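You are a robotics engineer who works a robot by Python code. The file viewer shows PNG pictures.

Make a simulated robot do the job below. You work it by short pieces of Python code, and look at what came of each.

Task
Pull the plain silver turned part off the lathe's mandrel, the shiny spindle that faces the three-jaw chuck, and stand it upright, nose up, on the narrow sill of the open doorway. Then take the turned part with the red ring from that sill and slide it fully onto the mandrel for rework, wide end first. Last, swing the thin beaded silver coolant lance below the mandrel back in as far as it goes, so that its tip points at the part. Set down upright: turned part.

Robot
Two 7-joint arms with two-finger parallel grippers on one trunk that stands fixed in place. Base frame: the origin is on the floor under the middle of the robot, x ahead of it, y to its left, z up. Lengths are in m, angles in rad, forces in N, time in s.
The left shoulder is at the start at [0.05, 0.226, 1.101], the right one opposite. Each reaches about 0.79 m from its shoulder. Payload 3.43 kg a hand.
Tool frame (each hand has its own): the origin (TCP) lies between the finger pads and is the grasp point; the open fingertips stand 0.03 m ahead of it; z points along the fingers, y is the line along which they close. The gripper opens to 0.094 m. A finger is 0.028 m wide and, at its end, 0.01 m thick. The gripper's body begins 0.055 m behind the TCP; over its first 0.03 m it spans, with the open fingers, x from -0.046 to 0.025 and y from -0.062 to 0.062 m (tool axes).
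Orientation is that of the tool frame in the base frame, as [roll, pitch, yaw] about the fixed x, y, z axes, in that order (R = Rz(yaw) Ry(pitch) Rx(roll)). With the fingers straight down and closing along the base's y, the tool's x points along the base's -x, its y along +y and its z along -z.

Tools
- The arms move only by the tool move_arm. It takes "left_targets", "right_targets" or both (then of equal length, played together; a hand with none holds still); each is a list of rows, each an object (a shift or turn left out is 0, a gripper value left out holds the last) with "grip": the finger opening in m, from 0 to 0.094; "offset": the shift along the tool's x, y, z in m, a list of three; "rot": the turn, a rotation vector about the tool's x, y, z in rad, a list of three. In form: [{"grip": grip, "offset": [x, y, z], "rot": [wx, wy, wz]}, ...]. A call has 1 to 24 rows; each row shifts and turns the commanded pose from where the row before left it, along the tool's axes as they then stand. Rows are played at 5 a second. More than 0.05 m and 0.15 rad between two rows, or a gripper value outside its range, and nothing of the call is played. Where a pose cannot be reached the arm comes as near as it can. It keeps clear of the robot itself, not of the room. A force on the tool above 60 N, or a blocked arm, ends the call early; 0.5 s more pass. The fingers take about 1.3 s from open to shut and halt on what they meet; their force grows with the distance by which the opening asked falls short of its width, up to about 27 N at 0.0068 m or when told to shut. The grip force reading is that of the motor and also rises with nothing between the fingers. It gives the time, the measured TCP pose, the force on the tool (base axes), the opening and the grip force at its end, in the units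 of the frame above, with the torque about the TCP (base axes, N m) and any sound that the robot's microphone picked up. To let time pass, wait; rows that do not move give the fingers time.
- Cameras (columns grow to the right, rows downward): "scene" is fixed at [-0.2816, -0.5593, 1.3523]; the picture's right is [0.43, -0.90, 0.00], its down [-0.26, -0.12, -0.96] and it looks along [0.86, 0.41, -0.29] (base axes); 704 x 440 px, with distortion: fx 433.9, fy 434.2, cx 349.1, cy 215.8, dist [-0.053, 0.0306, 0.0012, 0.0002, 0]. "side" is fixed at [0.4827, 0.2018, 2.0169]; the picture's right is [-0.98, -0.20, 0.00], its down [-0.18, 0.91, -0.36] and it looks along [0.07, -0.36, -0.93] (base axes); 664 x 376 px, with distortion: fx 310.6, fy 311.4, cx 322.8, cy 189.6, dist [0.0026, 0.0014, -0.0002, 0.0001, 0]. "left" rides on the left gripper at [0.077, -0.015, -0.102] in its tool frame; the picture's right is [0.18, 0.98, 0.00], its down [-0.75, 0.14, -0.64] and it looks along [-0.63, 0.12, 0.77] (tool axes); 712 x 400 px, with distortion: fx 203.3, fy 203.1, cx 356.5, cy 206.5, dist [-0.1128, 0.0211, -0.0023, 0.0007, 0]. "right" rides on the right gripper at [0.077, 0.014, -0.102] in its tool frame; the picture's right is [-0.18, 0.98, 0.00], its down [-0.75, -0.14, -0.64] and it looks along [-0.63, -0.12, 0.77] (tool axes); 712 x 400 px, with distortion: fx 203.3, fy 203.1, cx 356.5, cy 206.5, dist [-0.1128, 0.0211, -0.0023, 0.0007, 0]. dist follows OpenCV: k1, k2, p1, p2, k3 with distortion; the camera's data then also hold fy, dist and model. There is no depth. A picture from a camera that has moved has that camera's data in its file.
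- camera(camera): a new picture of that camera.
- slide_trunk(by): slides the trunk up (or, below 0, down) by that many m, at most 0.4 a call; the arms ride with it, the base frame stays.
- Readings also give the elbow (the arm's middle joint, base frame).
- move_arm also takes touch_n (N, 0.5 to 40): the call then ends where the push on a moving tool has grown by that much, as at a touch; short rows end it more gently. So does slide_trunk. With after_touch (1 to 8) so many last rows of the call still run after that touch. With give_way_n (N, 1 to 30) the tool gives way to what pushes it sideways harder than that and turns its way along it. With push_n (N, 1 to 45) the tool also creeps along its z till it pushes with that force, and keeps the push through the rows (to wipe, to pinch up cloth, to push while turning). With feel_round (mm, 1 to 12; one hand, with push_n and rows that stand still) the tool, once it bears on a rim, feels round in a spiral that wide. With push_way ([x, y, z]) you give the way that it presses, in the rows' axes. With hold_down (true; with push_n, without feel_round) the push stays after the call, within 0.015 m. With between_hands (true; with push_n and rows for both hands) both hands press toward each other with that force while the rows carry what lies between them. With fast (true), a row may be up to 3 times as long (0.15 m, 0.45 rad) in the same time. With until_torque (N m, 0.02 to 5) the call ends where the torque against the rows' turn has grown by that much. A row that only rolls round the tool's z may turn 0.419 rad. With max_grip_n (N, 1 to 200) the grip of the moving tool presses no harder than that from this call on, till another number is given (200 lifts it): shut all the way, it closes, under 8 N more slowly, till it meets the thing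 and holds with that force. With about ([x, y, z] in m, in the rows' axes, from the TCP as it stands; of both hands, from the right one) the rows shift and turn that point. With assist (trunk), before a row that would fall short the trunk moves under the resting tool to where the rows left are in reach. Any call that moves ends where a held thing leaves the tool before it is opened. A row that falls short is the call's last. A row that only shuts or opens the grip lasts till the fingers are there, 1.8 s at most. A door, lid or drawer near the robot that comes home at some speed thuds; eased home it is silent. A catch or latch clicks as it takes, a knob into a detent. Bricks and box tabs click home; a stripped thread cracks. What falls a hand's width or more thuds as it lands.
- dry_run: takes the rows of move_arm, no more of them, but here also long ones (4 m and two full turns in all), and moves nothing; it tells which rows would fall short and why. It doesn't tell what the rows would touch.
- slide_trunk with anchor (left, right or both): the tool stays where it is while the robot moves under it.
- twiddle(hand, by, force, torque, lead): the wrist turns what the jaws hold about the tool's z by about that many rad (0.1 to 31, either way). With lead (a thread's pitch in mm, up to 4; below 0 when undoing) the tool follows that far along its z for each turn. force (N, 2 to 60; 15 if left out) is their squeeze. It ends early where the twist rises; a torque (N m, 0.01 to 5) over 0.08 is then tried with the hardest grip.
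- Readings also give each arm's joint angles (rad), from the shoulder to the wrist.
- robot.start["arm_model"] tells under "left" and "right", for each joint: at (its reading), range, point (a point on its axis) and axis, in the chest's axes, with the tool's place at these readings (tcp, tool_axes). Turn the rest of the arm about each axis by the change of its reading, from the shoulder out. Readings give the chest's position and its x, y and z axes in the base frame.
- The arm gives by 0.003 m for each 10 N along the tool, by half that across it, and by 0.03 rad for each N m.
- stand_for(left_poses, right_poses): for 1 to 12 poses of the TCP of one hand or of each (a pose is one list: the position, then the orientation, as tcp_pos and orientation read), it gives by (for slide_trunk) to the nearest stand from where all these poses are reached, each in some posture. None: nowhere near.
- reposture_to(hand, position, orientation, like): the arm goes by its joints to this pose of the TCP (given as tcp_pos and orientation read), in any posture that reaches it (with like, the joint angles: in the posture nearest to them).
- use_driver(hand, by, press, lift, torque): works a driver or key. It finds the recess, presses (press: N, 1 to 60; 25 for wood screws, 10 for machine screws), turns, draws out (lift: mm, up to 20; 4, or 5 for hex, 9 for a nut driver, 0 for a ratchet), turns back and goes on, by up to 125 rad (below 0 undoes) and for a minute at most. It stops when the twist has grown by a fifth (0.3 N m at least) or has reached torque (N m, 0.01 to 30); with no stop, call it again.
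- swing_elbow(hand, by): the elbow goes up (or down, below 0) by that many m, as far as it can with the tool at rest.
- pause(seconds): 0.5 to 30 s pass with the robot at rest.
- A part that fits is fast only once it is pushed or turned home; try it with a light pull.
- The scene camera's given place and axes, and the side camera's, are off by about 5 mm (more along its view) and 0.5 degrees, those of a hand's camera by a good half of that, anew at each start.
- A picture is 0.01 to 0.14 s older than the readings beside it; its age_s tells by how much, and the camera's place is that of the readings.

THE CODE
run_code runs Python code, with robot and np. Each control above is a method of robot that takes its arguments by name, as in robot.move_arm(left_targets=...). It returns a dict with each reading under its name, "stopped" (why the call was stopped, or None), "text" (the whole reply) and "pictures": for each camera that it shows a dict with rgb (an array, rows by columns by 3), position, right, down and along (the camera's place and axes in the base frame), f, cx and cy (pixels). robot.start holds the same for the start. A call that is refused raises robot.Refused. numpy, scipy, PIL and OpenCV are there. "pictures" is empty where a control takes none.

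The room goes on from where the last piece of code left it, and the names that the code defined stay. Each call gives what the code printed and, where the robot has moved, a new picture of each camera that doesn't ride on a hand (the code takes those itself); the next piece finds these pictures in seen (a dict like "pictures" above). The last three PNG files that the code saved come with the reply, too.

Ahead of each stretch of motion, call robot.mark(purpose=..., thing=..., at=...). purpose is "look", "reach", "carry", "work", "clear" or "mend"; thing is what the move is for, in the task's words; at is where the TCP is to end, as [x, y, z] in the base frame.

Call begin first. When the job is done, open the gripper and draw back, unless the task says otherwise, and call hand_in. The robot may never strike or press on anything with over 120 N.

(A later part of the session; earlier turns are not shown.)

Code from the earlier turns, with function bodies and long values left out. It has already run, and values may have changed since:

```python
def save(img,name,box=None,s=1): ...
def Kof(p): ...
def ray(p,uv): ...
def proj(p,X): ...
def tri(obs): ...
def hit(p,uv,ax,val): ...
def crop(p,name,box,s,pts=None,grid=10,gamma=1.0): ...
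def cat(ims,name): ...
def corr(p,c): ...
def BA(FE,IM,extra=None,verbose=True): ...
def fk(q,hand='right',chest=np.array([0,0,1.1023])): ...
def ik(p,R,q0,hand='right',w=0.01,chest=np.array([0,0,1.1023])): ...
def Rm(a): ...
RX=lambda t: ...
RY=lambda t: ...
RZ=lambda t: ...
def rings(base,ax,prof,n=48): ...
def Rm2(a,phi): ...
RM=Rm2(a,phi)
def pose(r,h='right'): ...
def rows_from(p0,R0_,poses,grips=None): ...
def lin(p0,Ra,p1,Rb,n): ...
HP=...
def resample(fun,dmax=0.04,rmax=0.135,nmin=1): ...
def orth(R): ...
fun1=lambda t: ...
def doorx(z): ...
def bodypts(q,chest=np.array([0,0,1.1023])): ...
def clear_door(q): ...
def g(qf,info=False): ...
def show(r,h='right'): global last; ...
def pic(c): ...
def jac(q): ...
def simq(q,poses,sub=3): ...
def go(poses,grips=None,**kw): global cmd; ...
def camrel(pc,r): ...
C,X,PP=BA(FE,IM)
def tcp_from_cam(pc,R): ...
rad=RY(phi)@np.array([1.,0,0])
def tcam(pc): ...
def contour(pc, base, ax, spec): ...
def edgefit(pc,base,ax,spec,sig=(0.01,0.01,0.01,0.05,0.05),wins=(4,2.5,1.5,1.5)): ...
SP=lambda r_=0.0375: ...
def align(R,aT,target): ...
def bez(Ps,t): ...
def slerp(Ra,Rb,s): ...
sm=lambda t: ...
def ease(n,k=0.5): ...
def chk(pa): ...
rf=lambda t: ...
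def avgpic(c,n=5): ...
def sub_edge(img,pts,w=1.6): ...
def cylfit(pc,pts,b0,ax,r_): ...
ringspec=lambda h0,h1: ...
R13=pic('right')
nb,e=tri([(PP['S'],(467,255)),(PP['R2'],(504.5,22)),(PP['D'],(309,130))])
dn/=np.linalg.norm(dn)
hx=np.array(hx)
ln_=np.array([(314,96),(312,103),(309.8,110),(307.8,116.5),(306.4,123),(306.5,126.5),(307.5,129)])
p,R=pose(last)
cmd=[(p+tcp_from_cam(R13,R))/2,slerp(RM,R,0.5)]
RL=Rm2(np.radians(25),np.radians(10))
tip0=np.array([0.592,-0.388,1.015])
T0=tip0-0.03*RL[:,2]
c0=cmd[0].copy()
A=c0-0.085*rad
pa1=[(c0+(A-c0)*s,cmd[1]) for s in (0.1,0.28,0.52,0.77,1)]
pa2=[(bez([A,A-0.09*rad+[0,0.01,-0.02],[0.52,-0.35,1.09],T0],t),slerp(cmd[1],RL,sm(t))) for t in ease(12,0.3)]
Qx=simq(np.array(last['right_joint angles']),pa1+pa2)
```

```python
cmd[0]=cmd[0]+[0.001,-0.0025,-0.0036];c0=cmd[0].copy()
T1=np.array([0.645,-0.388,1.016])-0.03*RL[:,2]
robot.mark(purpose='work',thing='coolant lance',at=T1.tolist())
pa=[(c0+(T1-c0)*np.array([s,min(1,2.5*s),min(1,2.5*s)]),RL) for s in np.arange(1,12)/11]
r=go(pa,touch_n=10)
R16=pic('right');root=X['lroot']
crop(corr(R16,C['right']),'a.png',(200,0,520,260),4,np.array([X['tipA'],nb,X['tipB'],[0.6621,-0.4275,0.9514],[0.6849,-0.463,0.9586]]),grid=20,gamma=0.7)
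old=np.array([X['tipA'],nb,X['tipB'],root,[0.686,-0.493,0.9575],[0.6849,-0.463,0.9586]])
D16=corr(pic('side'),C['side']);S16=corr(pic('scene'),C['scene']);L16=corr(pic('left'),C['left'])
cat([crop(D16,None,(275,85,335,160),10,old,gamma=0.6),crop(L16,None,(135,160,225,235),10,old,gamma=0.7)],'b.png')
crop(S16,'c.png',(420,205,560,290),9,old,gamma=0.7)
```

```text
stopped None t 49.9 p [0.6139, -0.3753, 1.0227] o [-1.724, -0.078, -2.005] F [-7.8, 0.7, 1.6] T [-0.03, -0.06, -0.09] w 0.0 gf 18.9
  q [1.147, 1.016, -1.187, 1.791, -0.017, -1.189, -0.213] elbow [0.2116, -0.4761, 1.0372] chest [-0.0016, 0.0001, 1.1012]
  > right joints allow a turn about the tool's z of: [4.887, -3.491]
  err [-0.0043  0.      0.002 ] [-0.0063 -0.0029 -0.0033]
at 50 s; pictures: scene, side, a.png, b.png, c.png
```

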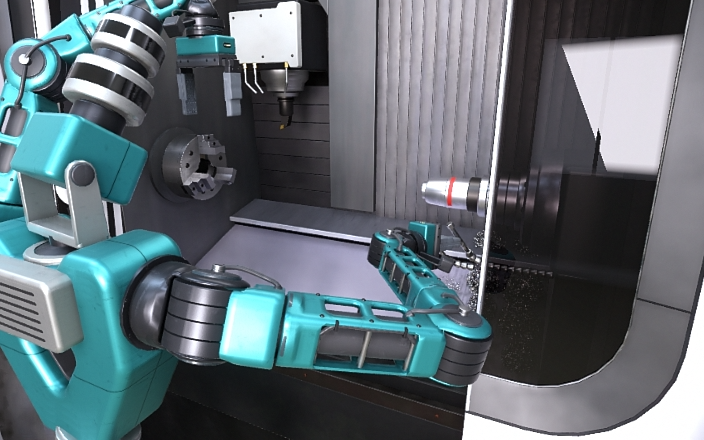

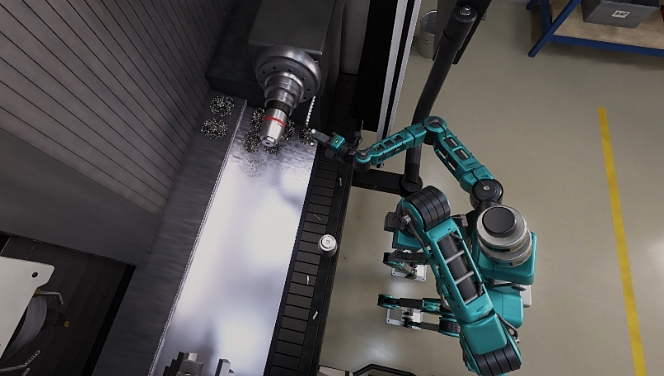

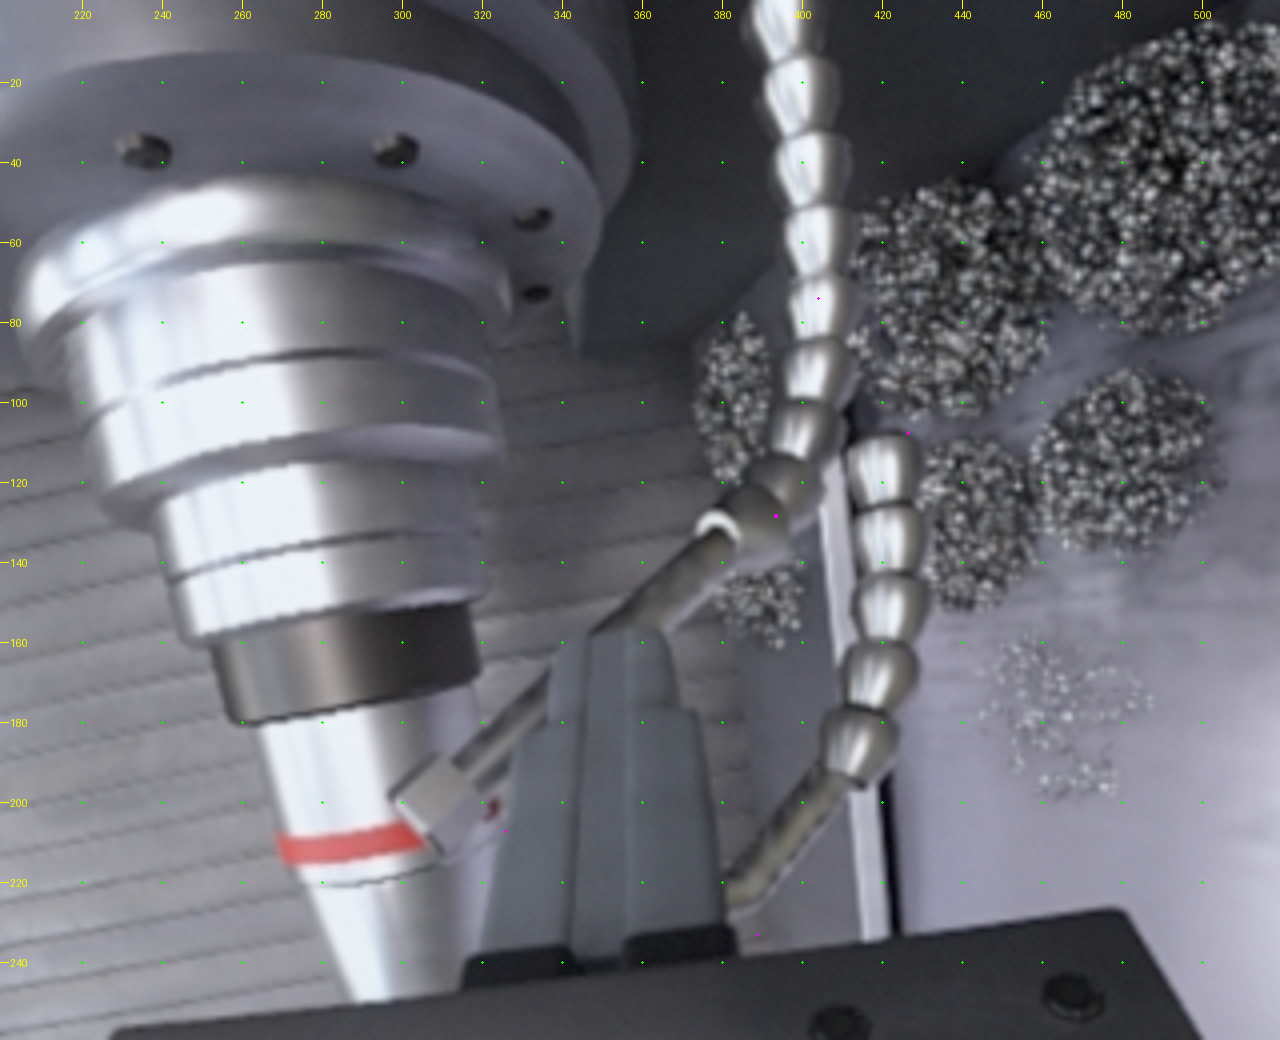

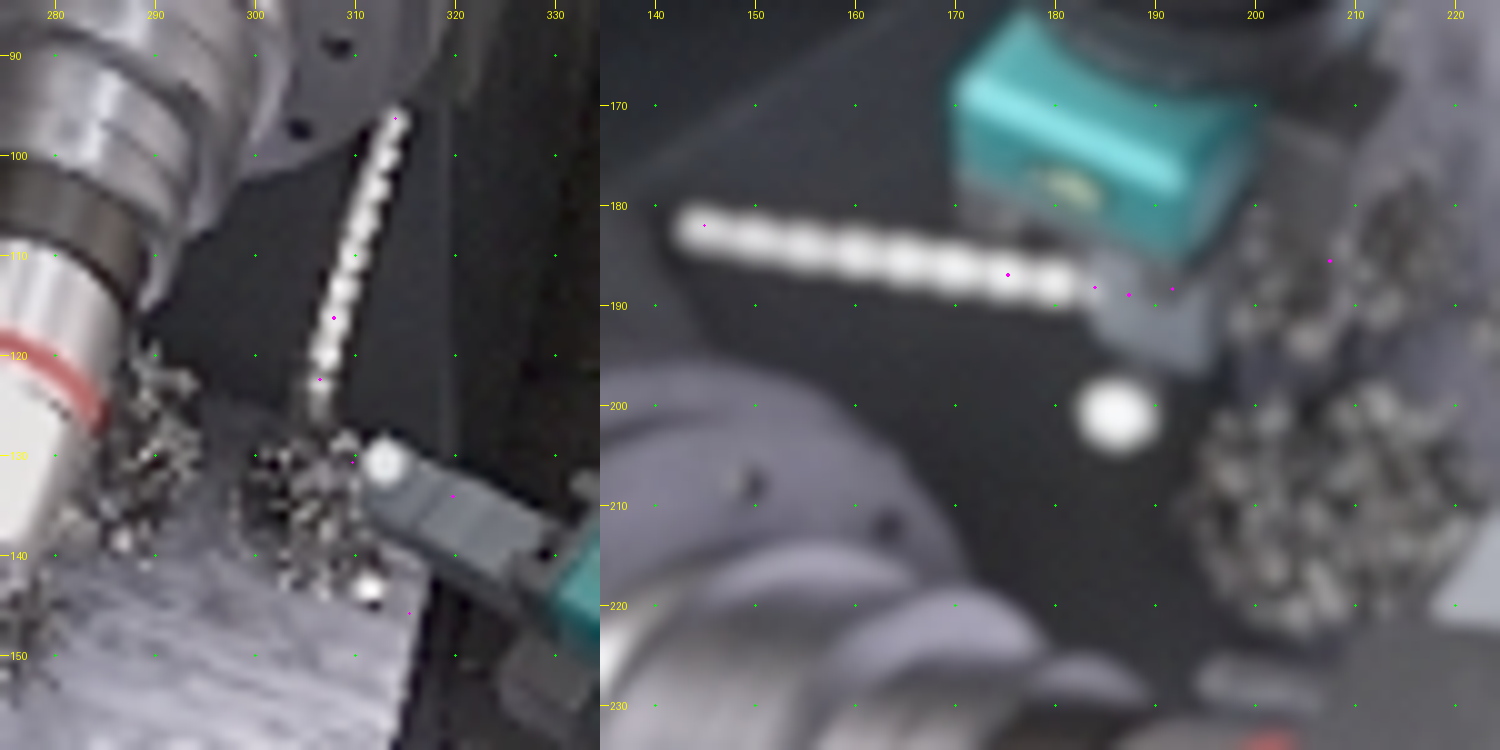

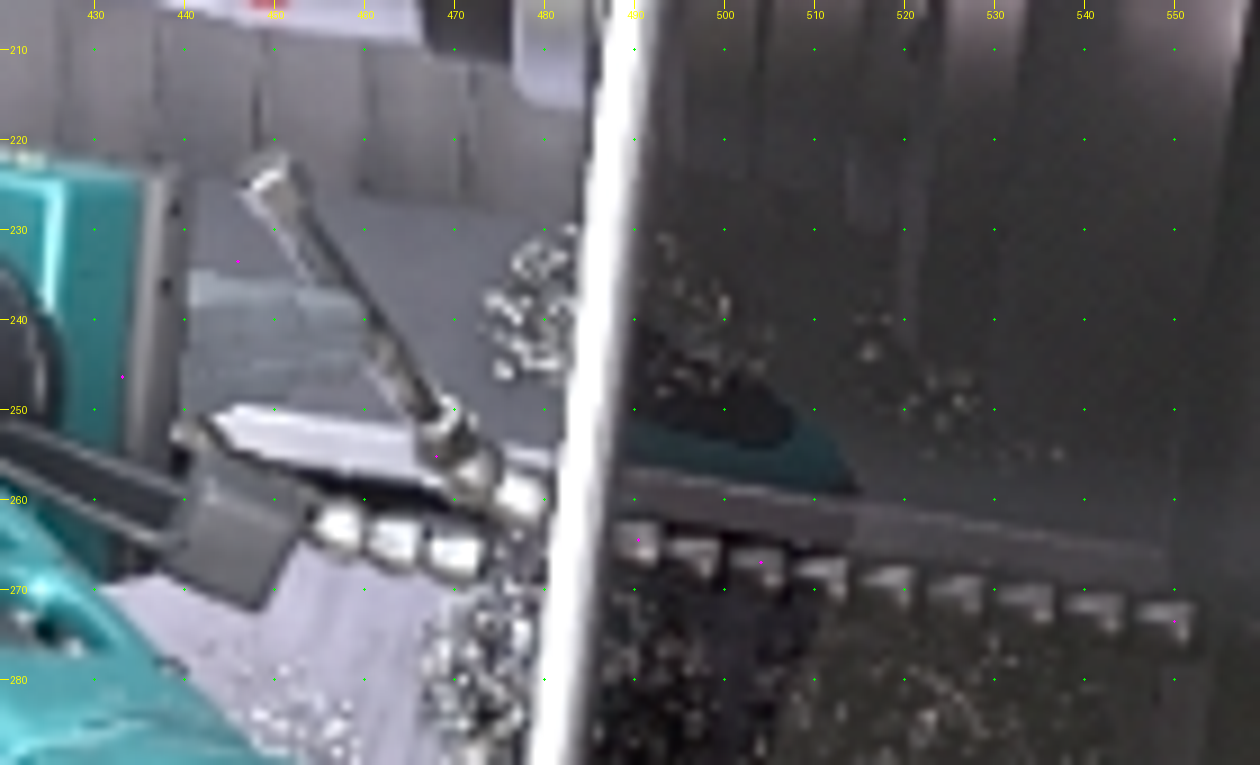

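```python
tA,e=tri([(S16,(449,223.7)),(D16,(312.8,130.6)),(L16,(186.2,201))]);print(tA,e)
def pol(P_): d=P_-root;return np.degrees(np.arctan2(d[0],d[2])),np.hypot(d[0],d[2]),P_[1]
p,R=pose(last);ft=p+0.03*R[:,2]
print('tip before',pol(X['tipA']),'now',pol(tA),'finger',pol(ft),'cmd finger',pol(cmd[0]+0.03*RL[:,2]),'part',pol(X['mnose']))
def arcpose(th):
    s=np.clip((th+33.6)/55,0,1);R_=Rm2(np.radians(25-5*s),np.radians(10+13*s))
    rr_=0.0653+0.011*sm(s*1.3);t=np.radians(th)
    return np.array([root[0]+rr_*np.sin(t),-0.388-0.003*s,root[2]+rr_*np.cos(t)])-0.03*R_[:,2],R_
pa=[arcpose(t) for t in np.linspace(-33.6,46,25)[1:]]
Qx=simq(np.array(last['right_joint angles']),pa);print('door',[round(float(clear_door(q)),3) for q in Qx[::3]])
def partclr(p_,R_):
    o=[]
    for c,r_ in [([x_,y_,z_],0) for x_ in(-.046,.025) for y_ in(-.062,-.03,0) for z_ in(-.055,)]+[([x_,-.012,z_],0) for x_ in(-.014,.014) for z_ in (0,.03)]+[HP[-1]]:
        w=p_+R_@np.array(c);o.append(np.hypot(w[0]-.77,w[2]-1.098)-r_-np.interp(w[1],[-.47,-.46,-.415,-.41,-.385,-.38],[.067,.053,.053,.042,.042,.04]))
    return round(float(min(o)),3)
print('part',[partclr(*x) for x in pa[::3]+pa[-1:]]);chk(pa)
```

```text
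[ 0.6362 -0.3717  1.0594] [0.001, 0.0005, 0.0015]
tip before (np.float64(-40.700691670779854), np.float64(0.10773034319306182), np.float64(-0.37135954242967295)) now (np.float64(-24.701178160779158), np.float64(0.10769408264331819), np.float64(-0.37169875028416743)) finger (np.float64(-35.655232526478606), np.float64(0.06962633355913697), np.float64(-0.3880964515524404)) cmd finger (np.float64(-33.64684787328761), np.float64(0.06539389809551732), np.float64(-0.388)) part (np.float64(33.4618848038469), np.float64(0.16152019758388061), np.float64(-0.2685001941699724))
door [0.035, 0.032, 0.029, 0.026, 0.022, 0.019, 0.019, 0.019]
part [0.093, 0.081, 0.069, 0.056, 0.045, 0.037, 0.034, 0.034, 0.029]
n 24 max 0.0046073104824822025 0.014659424886185511
every row is in reach
at 50 s; pictures: scene, side
```

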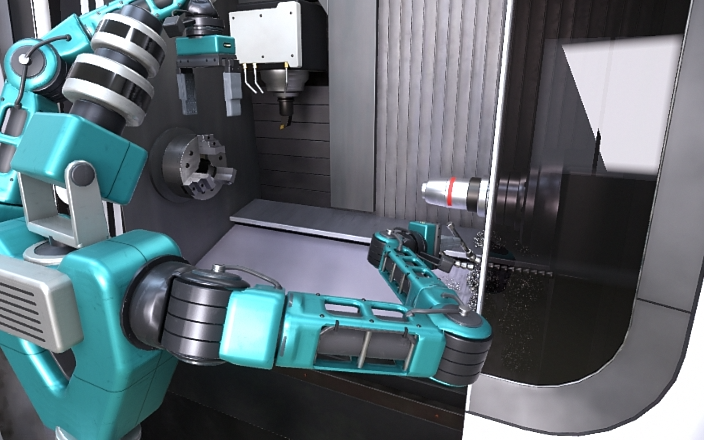

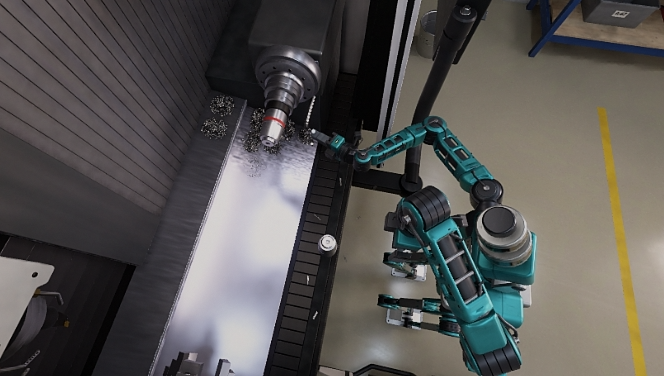

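```python
ths=np.linspace(-33.6,36,21)[1:];pa=[arcpose(t) for t in ths]
robot.mark(purpose='work',thing='coolant lance',at=arcpose(27)[0].tolist())
r=go(pa,touch_n=6)
def look_lance():
    global Rn,Dn,Sn,Ln
    p,R=pose(last);print('finger',pol(p+0.03*R[:,2]))
    Rn=corr(pic('right'),C['right']);Dn=corr(pic('side'),C['side']);Sn=corr(pic('scene'),C['scene']);Ln=corr(pic('left'),C['left'])
    arc=np.array([[root[0]+0.1077*np.sin(t),-0.3715,root[2]+0.1077*np.cos(t)] for t in np.radians(np.arange(-40,61,10))])
    crop(Rn,'a.png',(200,0,520,260),4,arc,grid=20,gamma=0.7)
    cat([crop(Dn,None,(265,85,335,160),10,arc,gamma=0.6),crop(Ln,None,(145,175,225,255),10,arc,gamma=0.7)],'b.png')
    crop(Sn,'c.png',(410,170,520,280),9,arc,gamma=0.7)
look_lance()
```

```text
stopped stopped in row 7 (right hand): the force on the tool changed by as much as was asked; the commanded pose now lies on the row's line, as far along as the tool got t 51.9 p [0.6345, -0.377, 1.0357] o [-1.814, -0.106, -1.965] F [0.6, -0.2, -0.1] T [-0.02, -0.04, 0.01] w 0.0 gf 18.9
  q [1.222, 0.983, -1.171, 1.705, 0.152, -1.145, -0.368] elbow [0.2257, -0.4694, 1.0466] chest [-0.0003, 0.0003, 1.1008]
  > right joints allow a turn about the tool's z of: [5.061, -3.316]
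  > stopped in row 7 (right hand): the force on the tool changed by as much as was asked; the commanded pose now lies on the row's line, as far along as the tool got
  err [-0.0656  0.0037  0.0014] [-0.0213 -0.1366 -0.0545]
finger (np.float64(-16.74337976101933), np.float64(0.06991873937572574), np.float64(-0.38888883971376276))
at 52 s; pictures: scene, side, a.png, b.png, c.png
```

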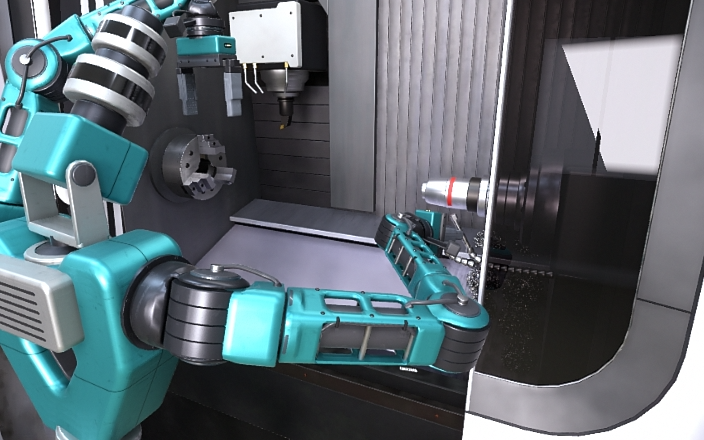

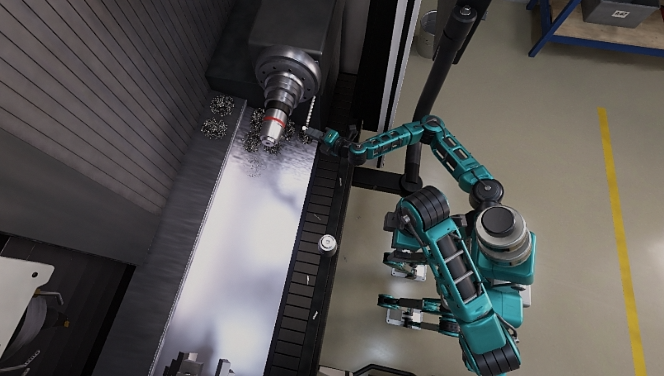

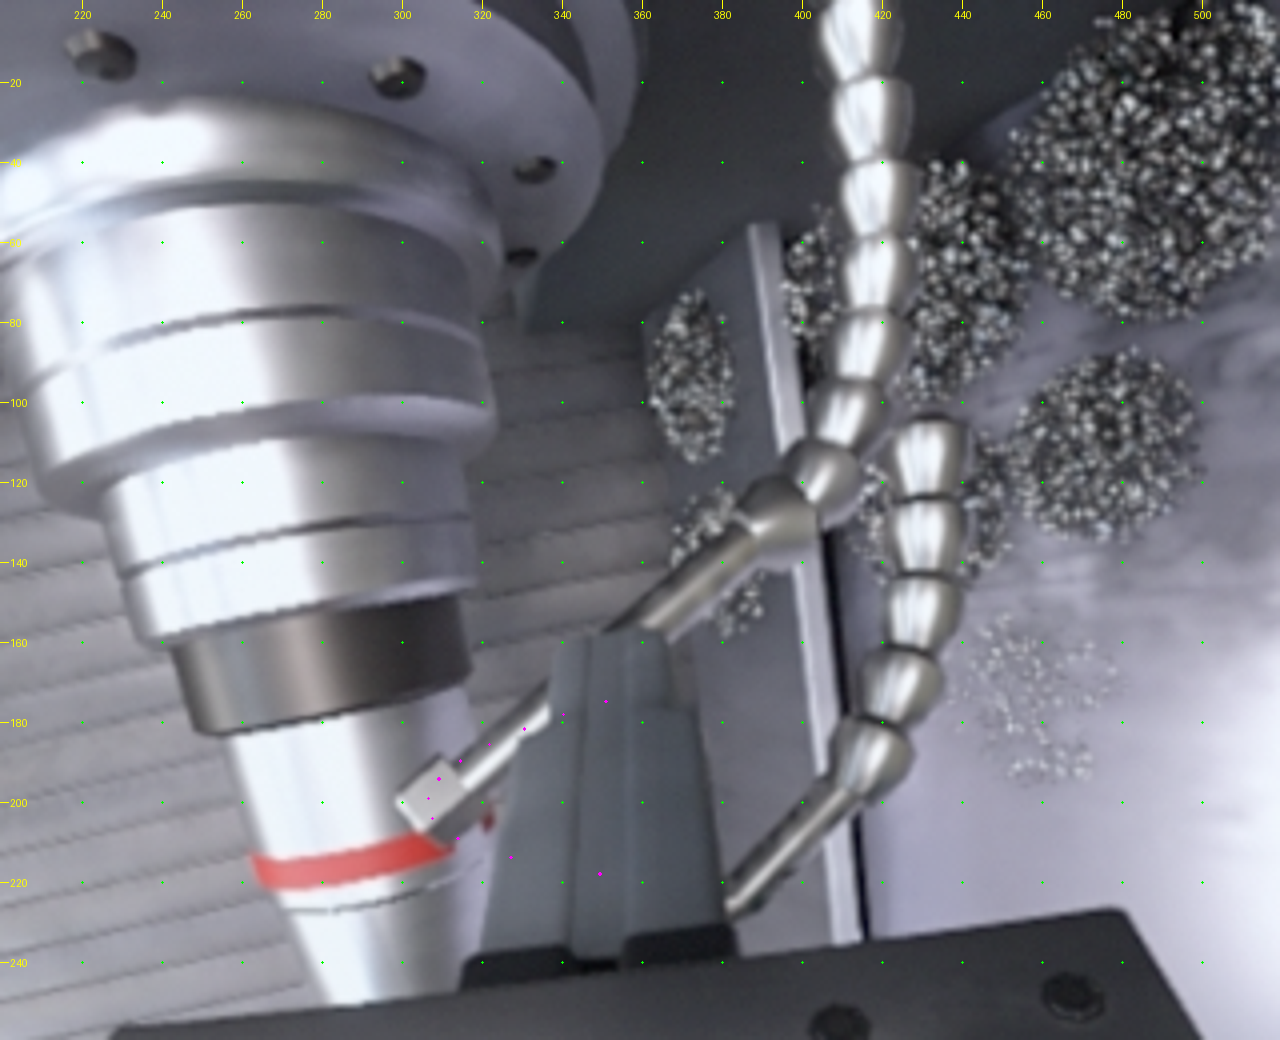

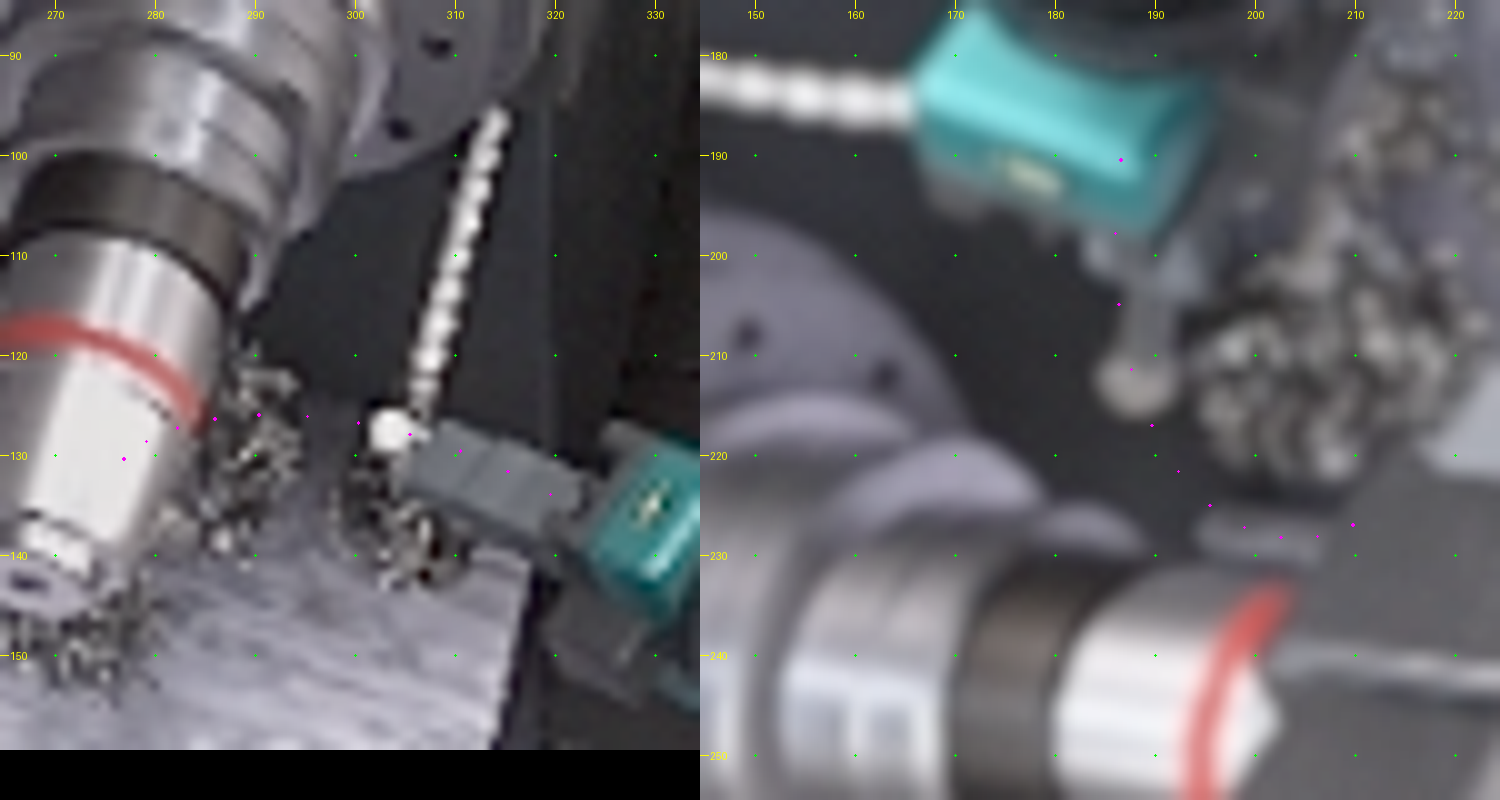

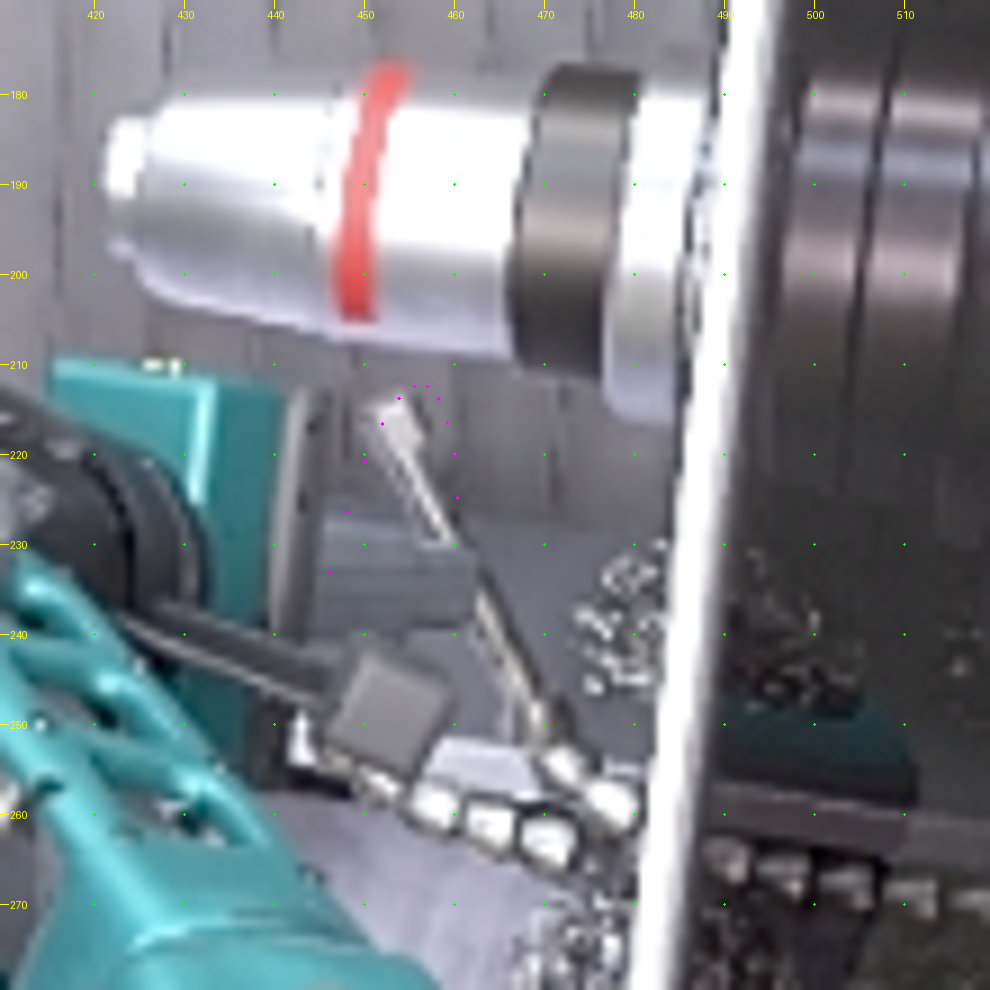

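```python
tA1,e=tri([(Sn,(452.8,214.8)),(Dn,(303.5,127.3)),(Ln,(188.2,213))]);print(pol(tA1),e)
p,R=pose(last);cmd=[p,R];c0=p.copy()
tv=np.array([np.cos(np.radians(8)),0,np.sin(np.radians(8))])
robot.mark(purpose='work',thing='coolant lance',at=(c0+0.01*tv).tolist())
r=go([(c0+d*tv,R) for d in (0.002,0.004,0.006,0.0075,0.009,0.01,0.01,0.01,0.01)])
look_lance()
```

```text
(np.float64(-6.523627803401626), np.float64(0.10823523669436654), np.float64(-0.37169508412322555)) [0.0011, 0.0008, 0.0016]
stopped None t 53.7 p [0.6416, -0.3773, 1.0365] o [-1.813, -0.106, -1.969] F [-6.0, -0.1, -1.1] T [-0.02, 0.04, -0.11] w 0.0 gf 18.2
  q [1.229, 0.962, -1.169, 1.67, 0.152, -1.138, -0.38] elbow [0.2309, -0.462, 1.0458] chest [0.0004, -0.0005, 1.1019]
  > right joints allow a turn about the tool's z of: [5.061, -3.316]
  err [-0.0028 -0.0003 -0.0006] [-0.0004 -0.0009 -0.0039]
finger (np.float64(-10.92401985444289), np.float64(0.06903441583115744), np.float64(-0.3892950615512416))
at 54 s; pictures: scene, side, a.png, b.png, c.png
```

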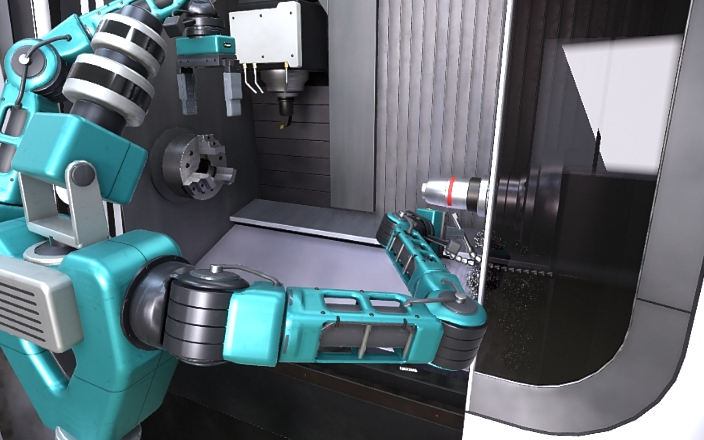

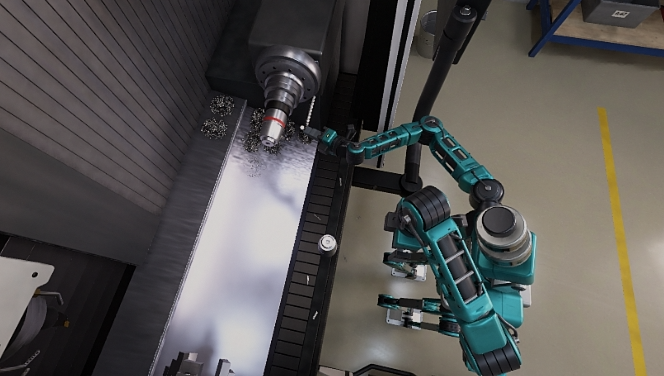

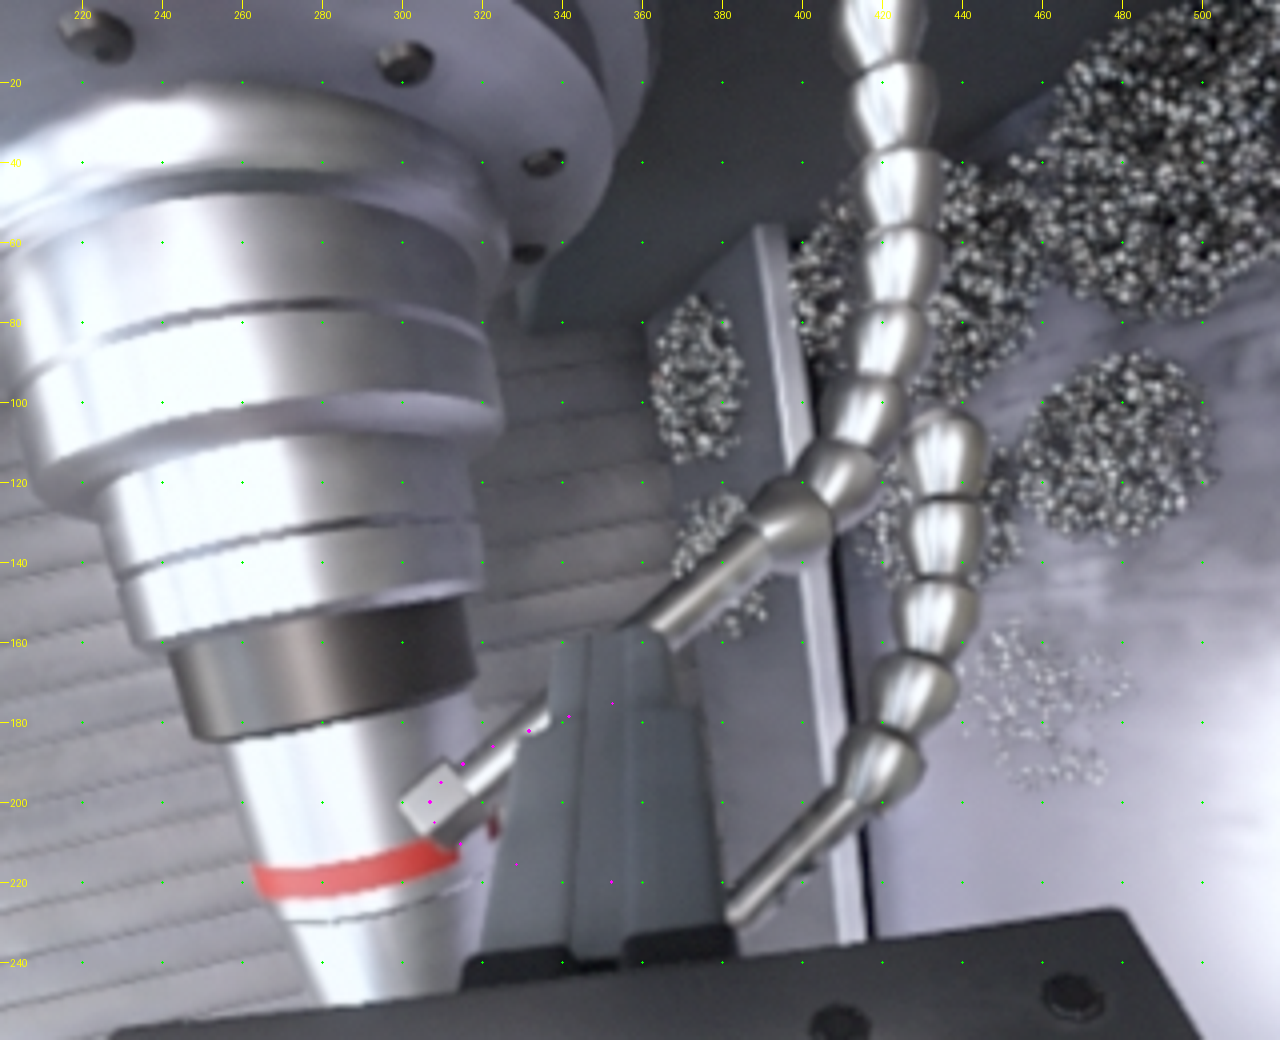

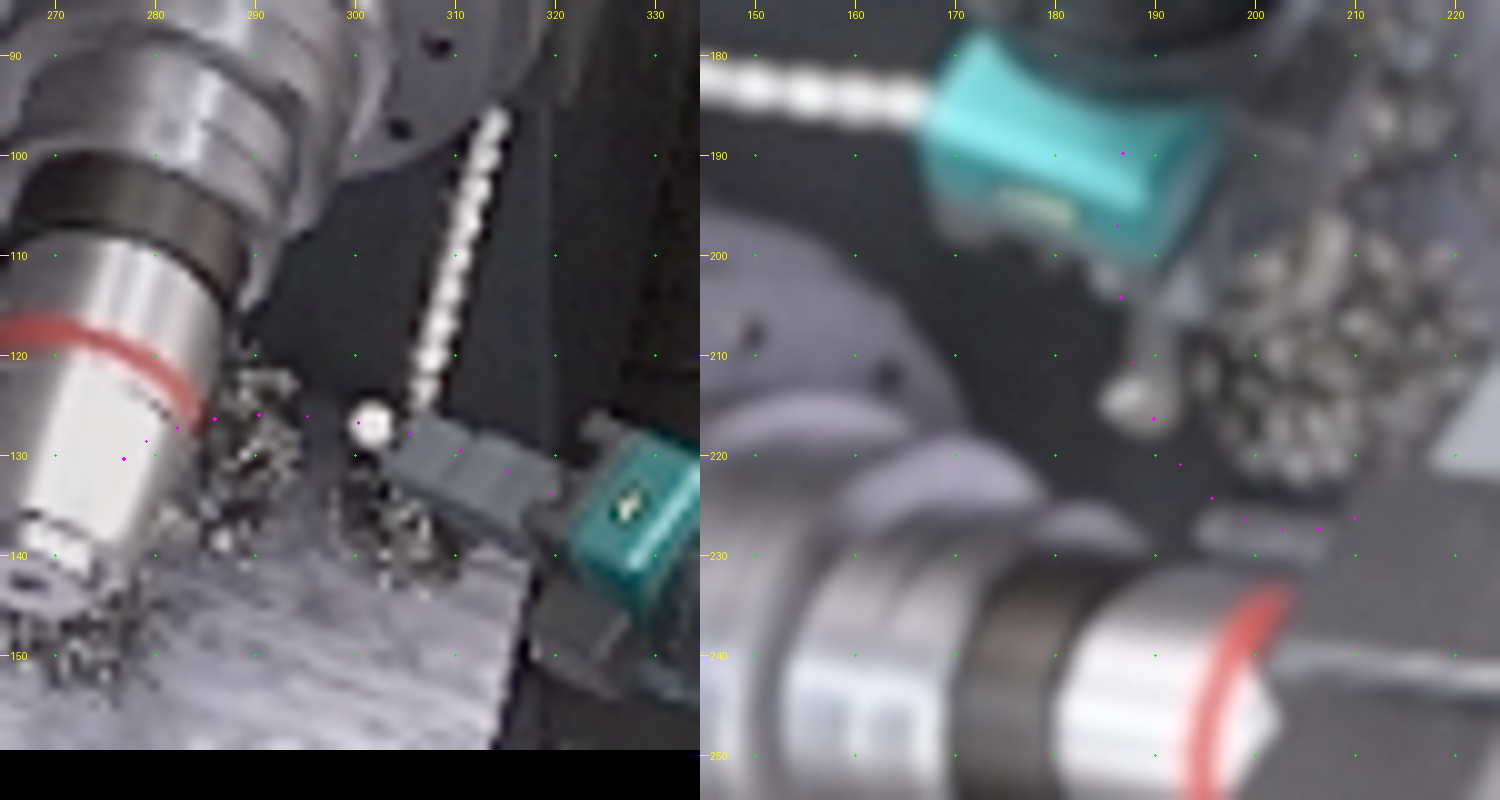

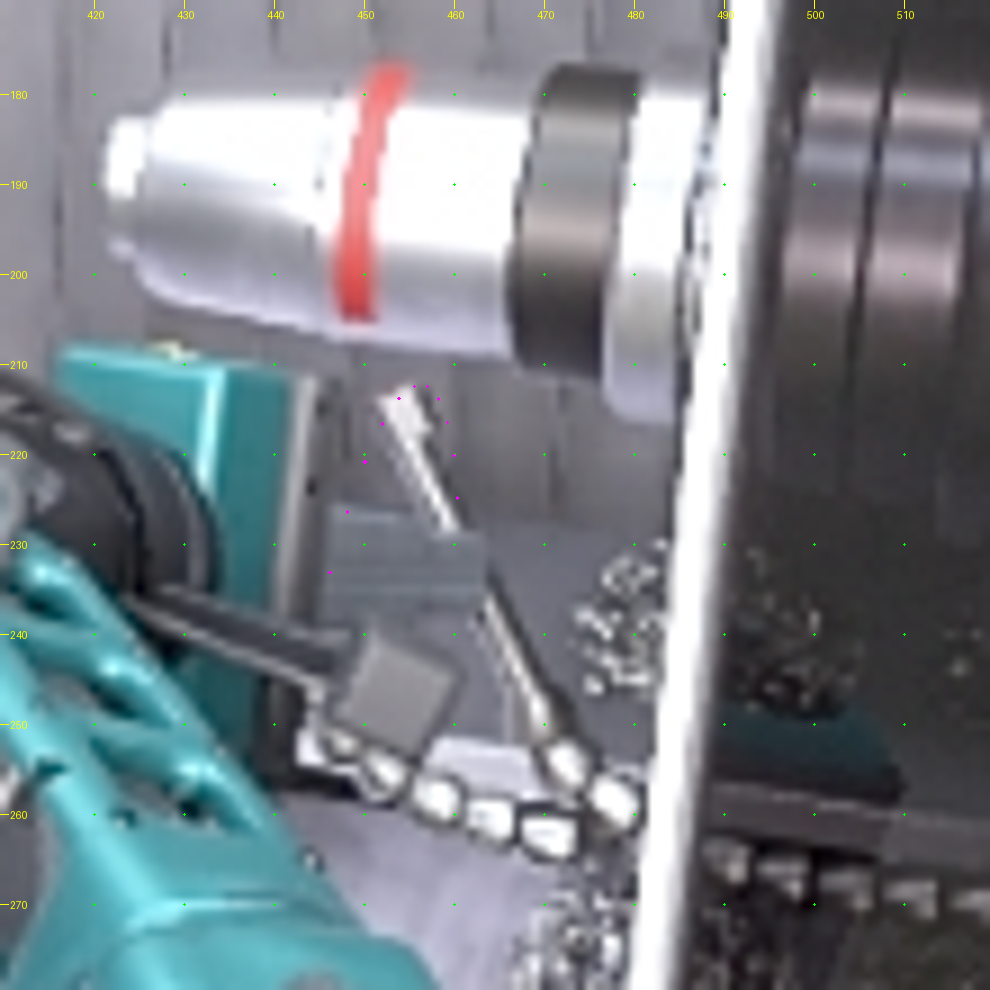

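```python
ths=np.linspace(-8.7,38,17)[1:];pa=[arcpose(t) for t in ths]
robot.mark(purpose='work',thing='coolant lance',at=arcpose(27)[0].tolist())
r=go(pa,touch_n=14)
look_lance()
```

```text
stopped stopped in row 8 (right hand): the force on the tool changed by as much as was asked; the commanded pose now lies on the row's line, as far along as the tool got t 55.9 p [0.6597, -0.3778, 1.0419] o [-1.913, -0.126, -1.922] F [-5.4, -0.3, 1.2] T [-0.05, 0.0, -0.03] w 0.0 gf 19.1
  q [1.293, 0.915, -1.162, 1.56, 0.319, -1.107, -0.538] elbow [0.2456, -0.4541, 1.0539] chest [0.0005, -0.0004, 1.102]
  > right joints allow a turn about the tool's z of: [5.061, -3.142]
  > stopped in row 8 (right hand): the force on the tool changed by as much as was asked; the commanded pose now lies on the row's line, as far along as the tool got
  err [-0.0426  0.0029  0.0092] [-0.0047 -0.0376 -0.0231]
finger (np.float64(3.7145125332378828), np.float64(0.07049935262089432), np.float64(-0.38871027529007013))
at 56 s; pictures: scene, side, a.png, b.png, c.png
```

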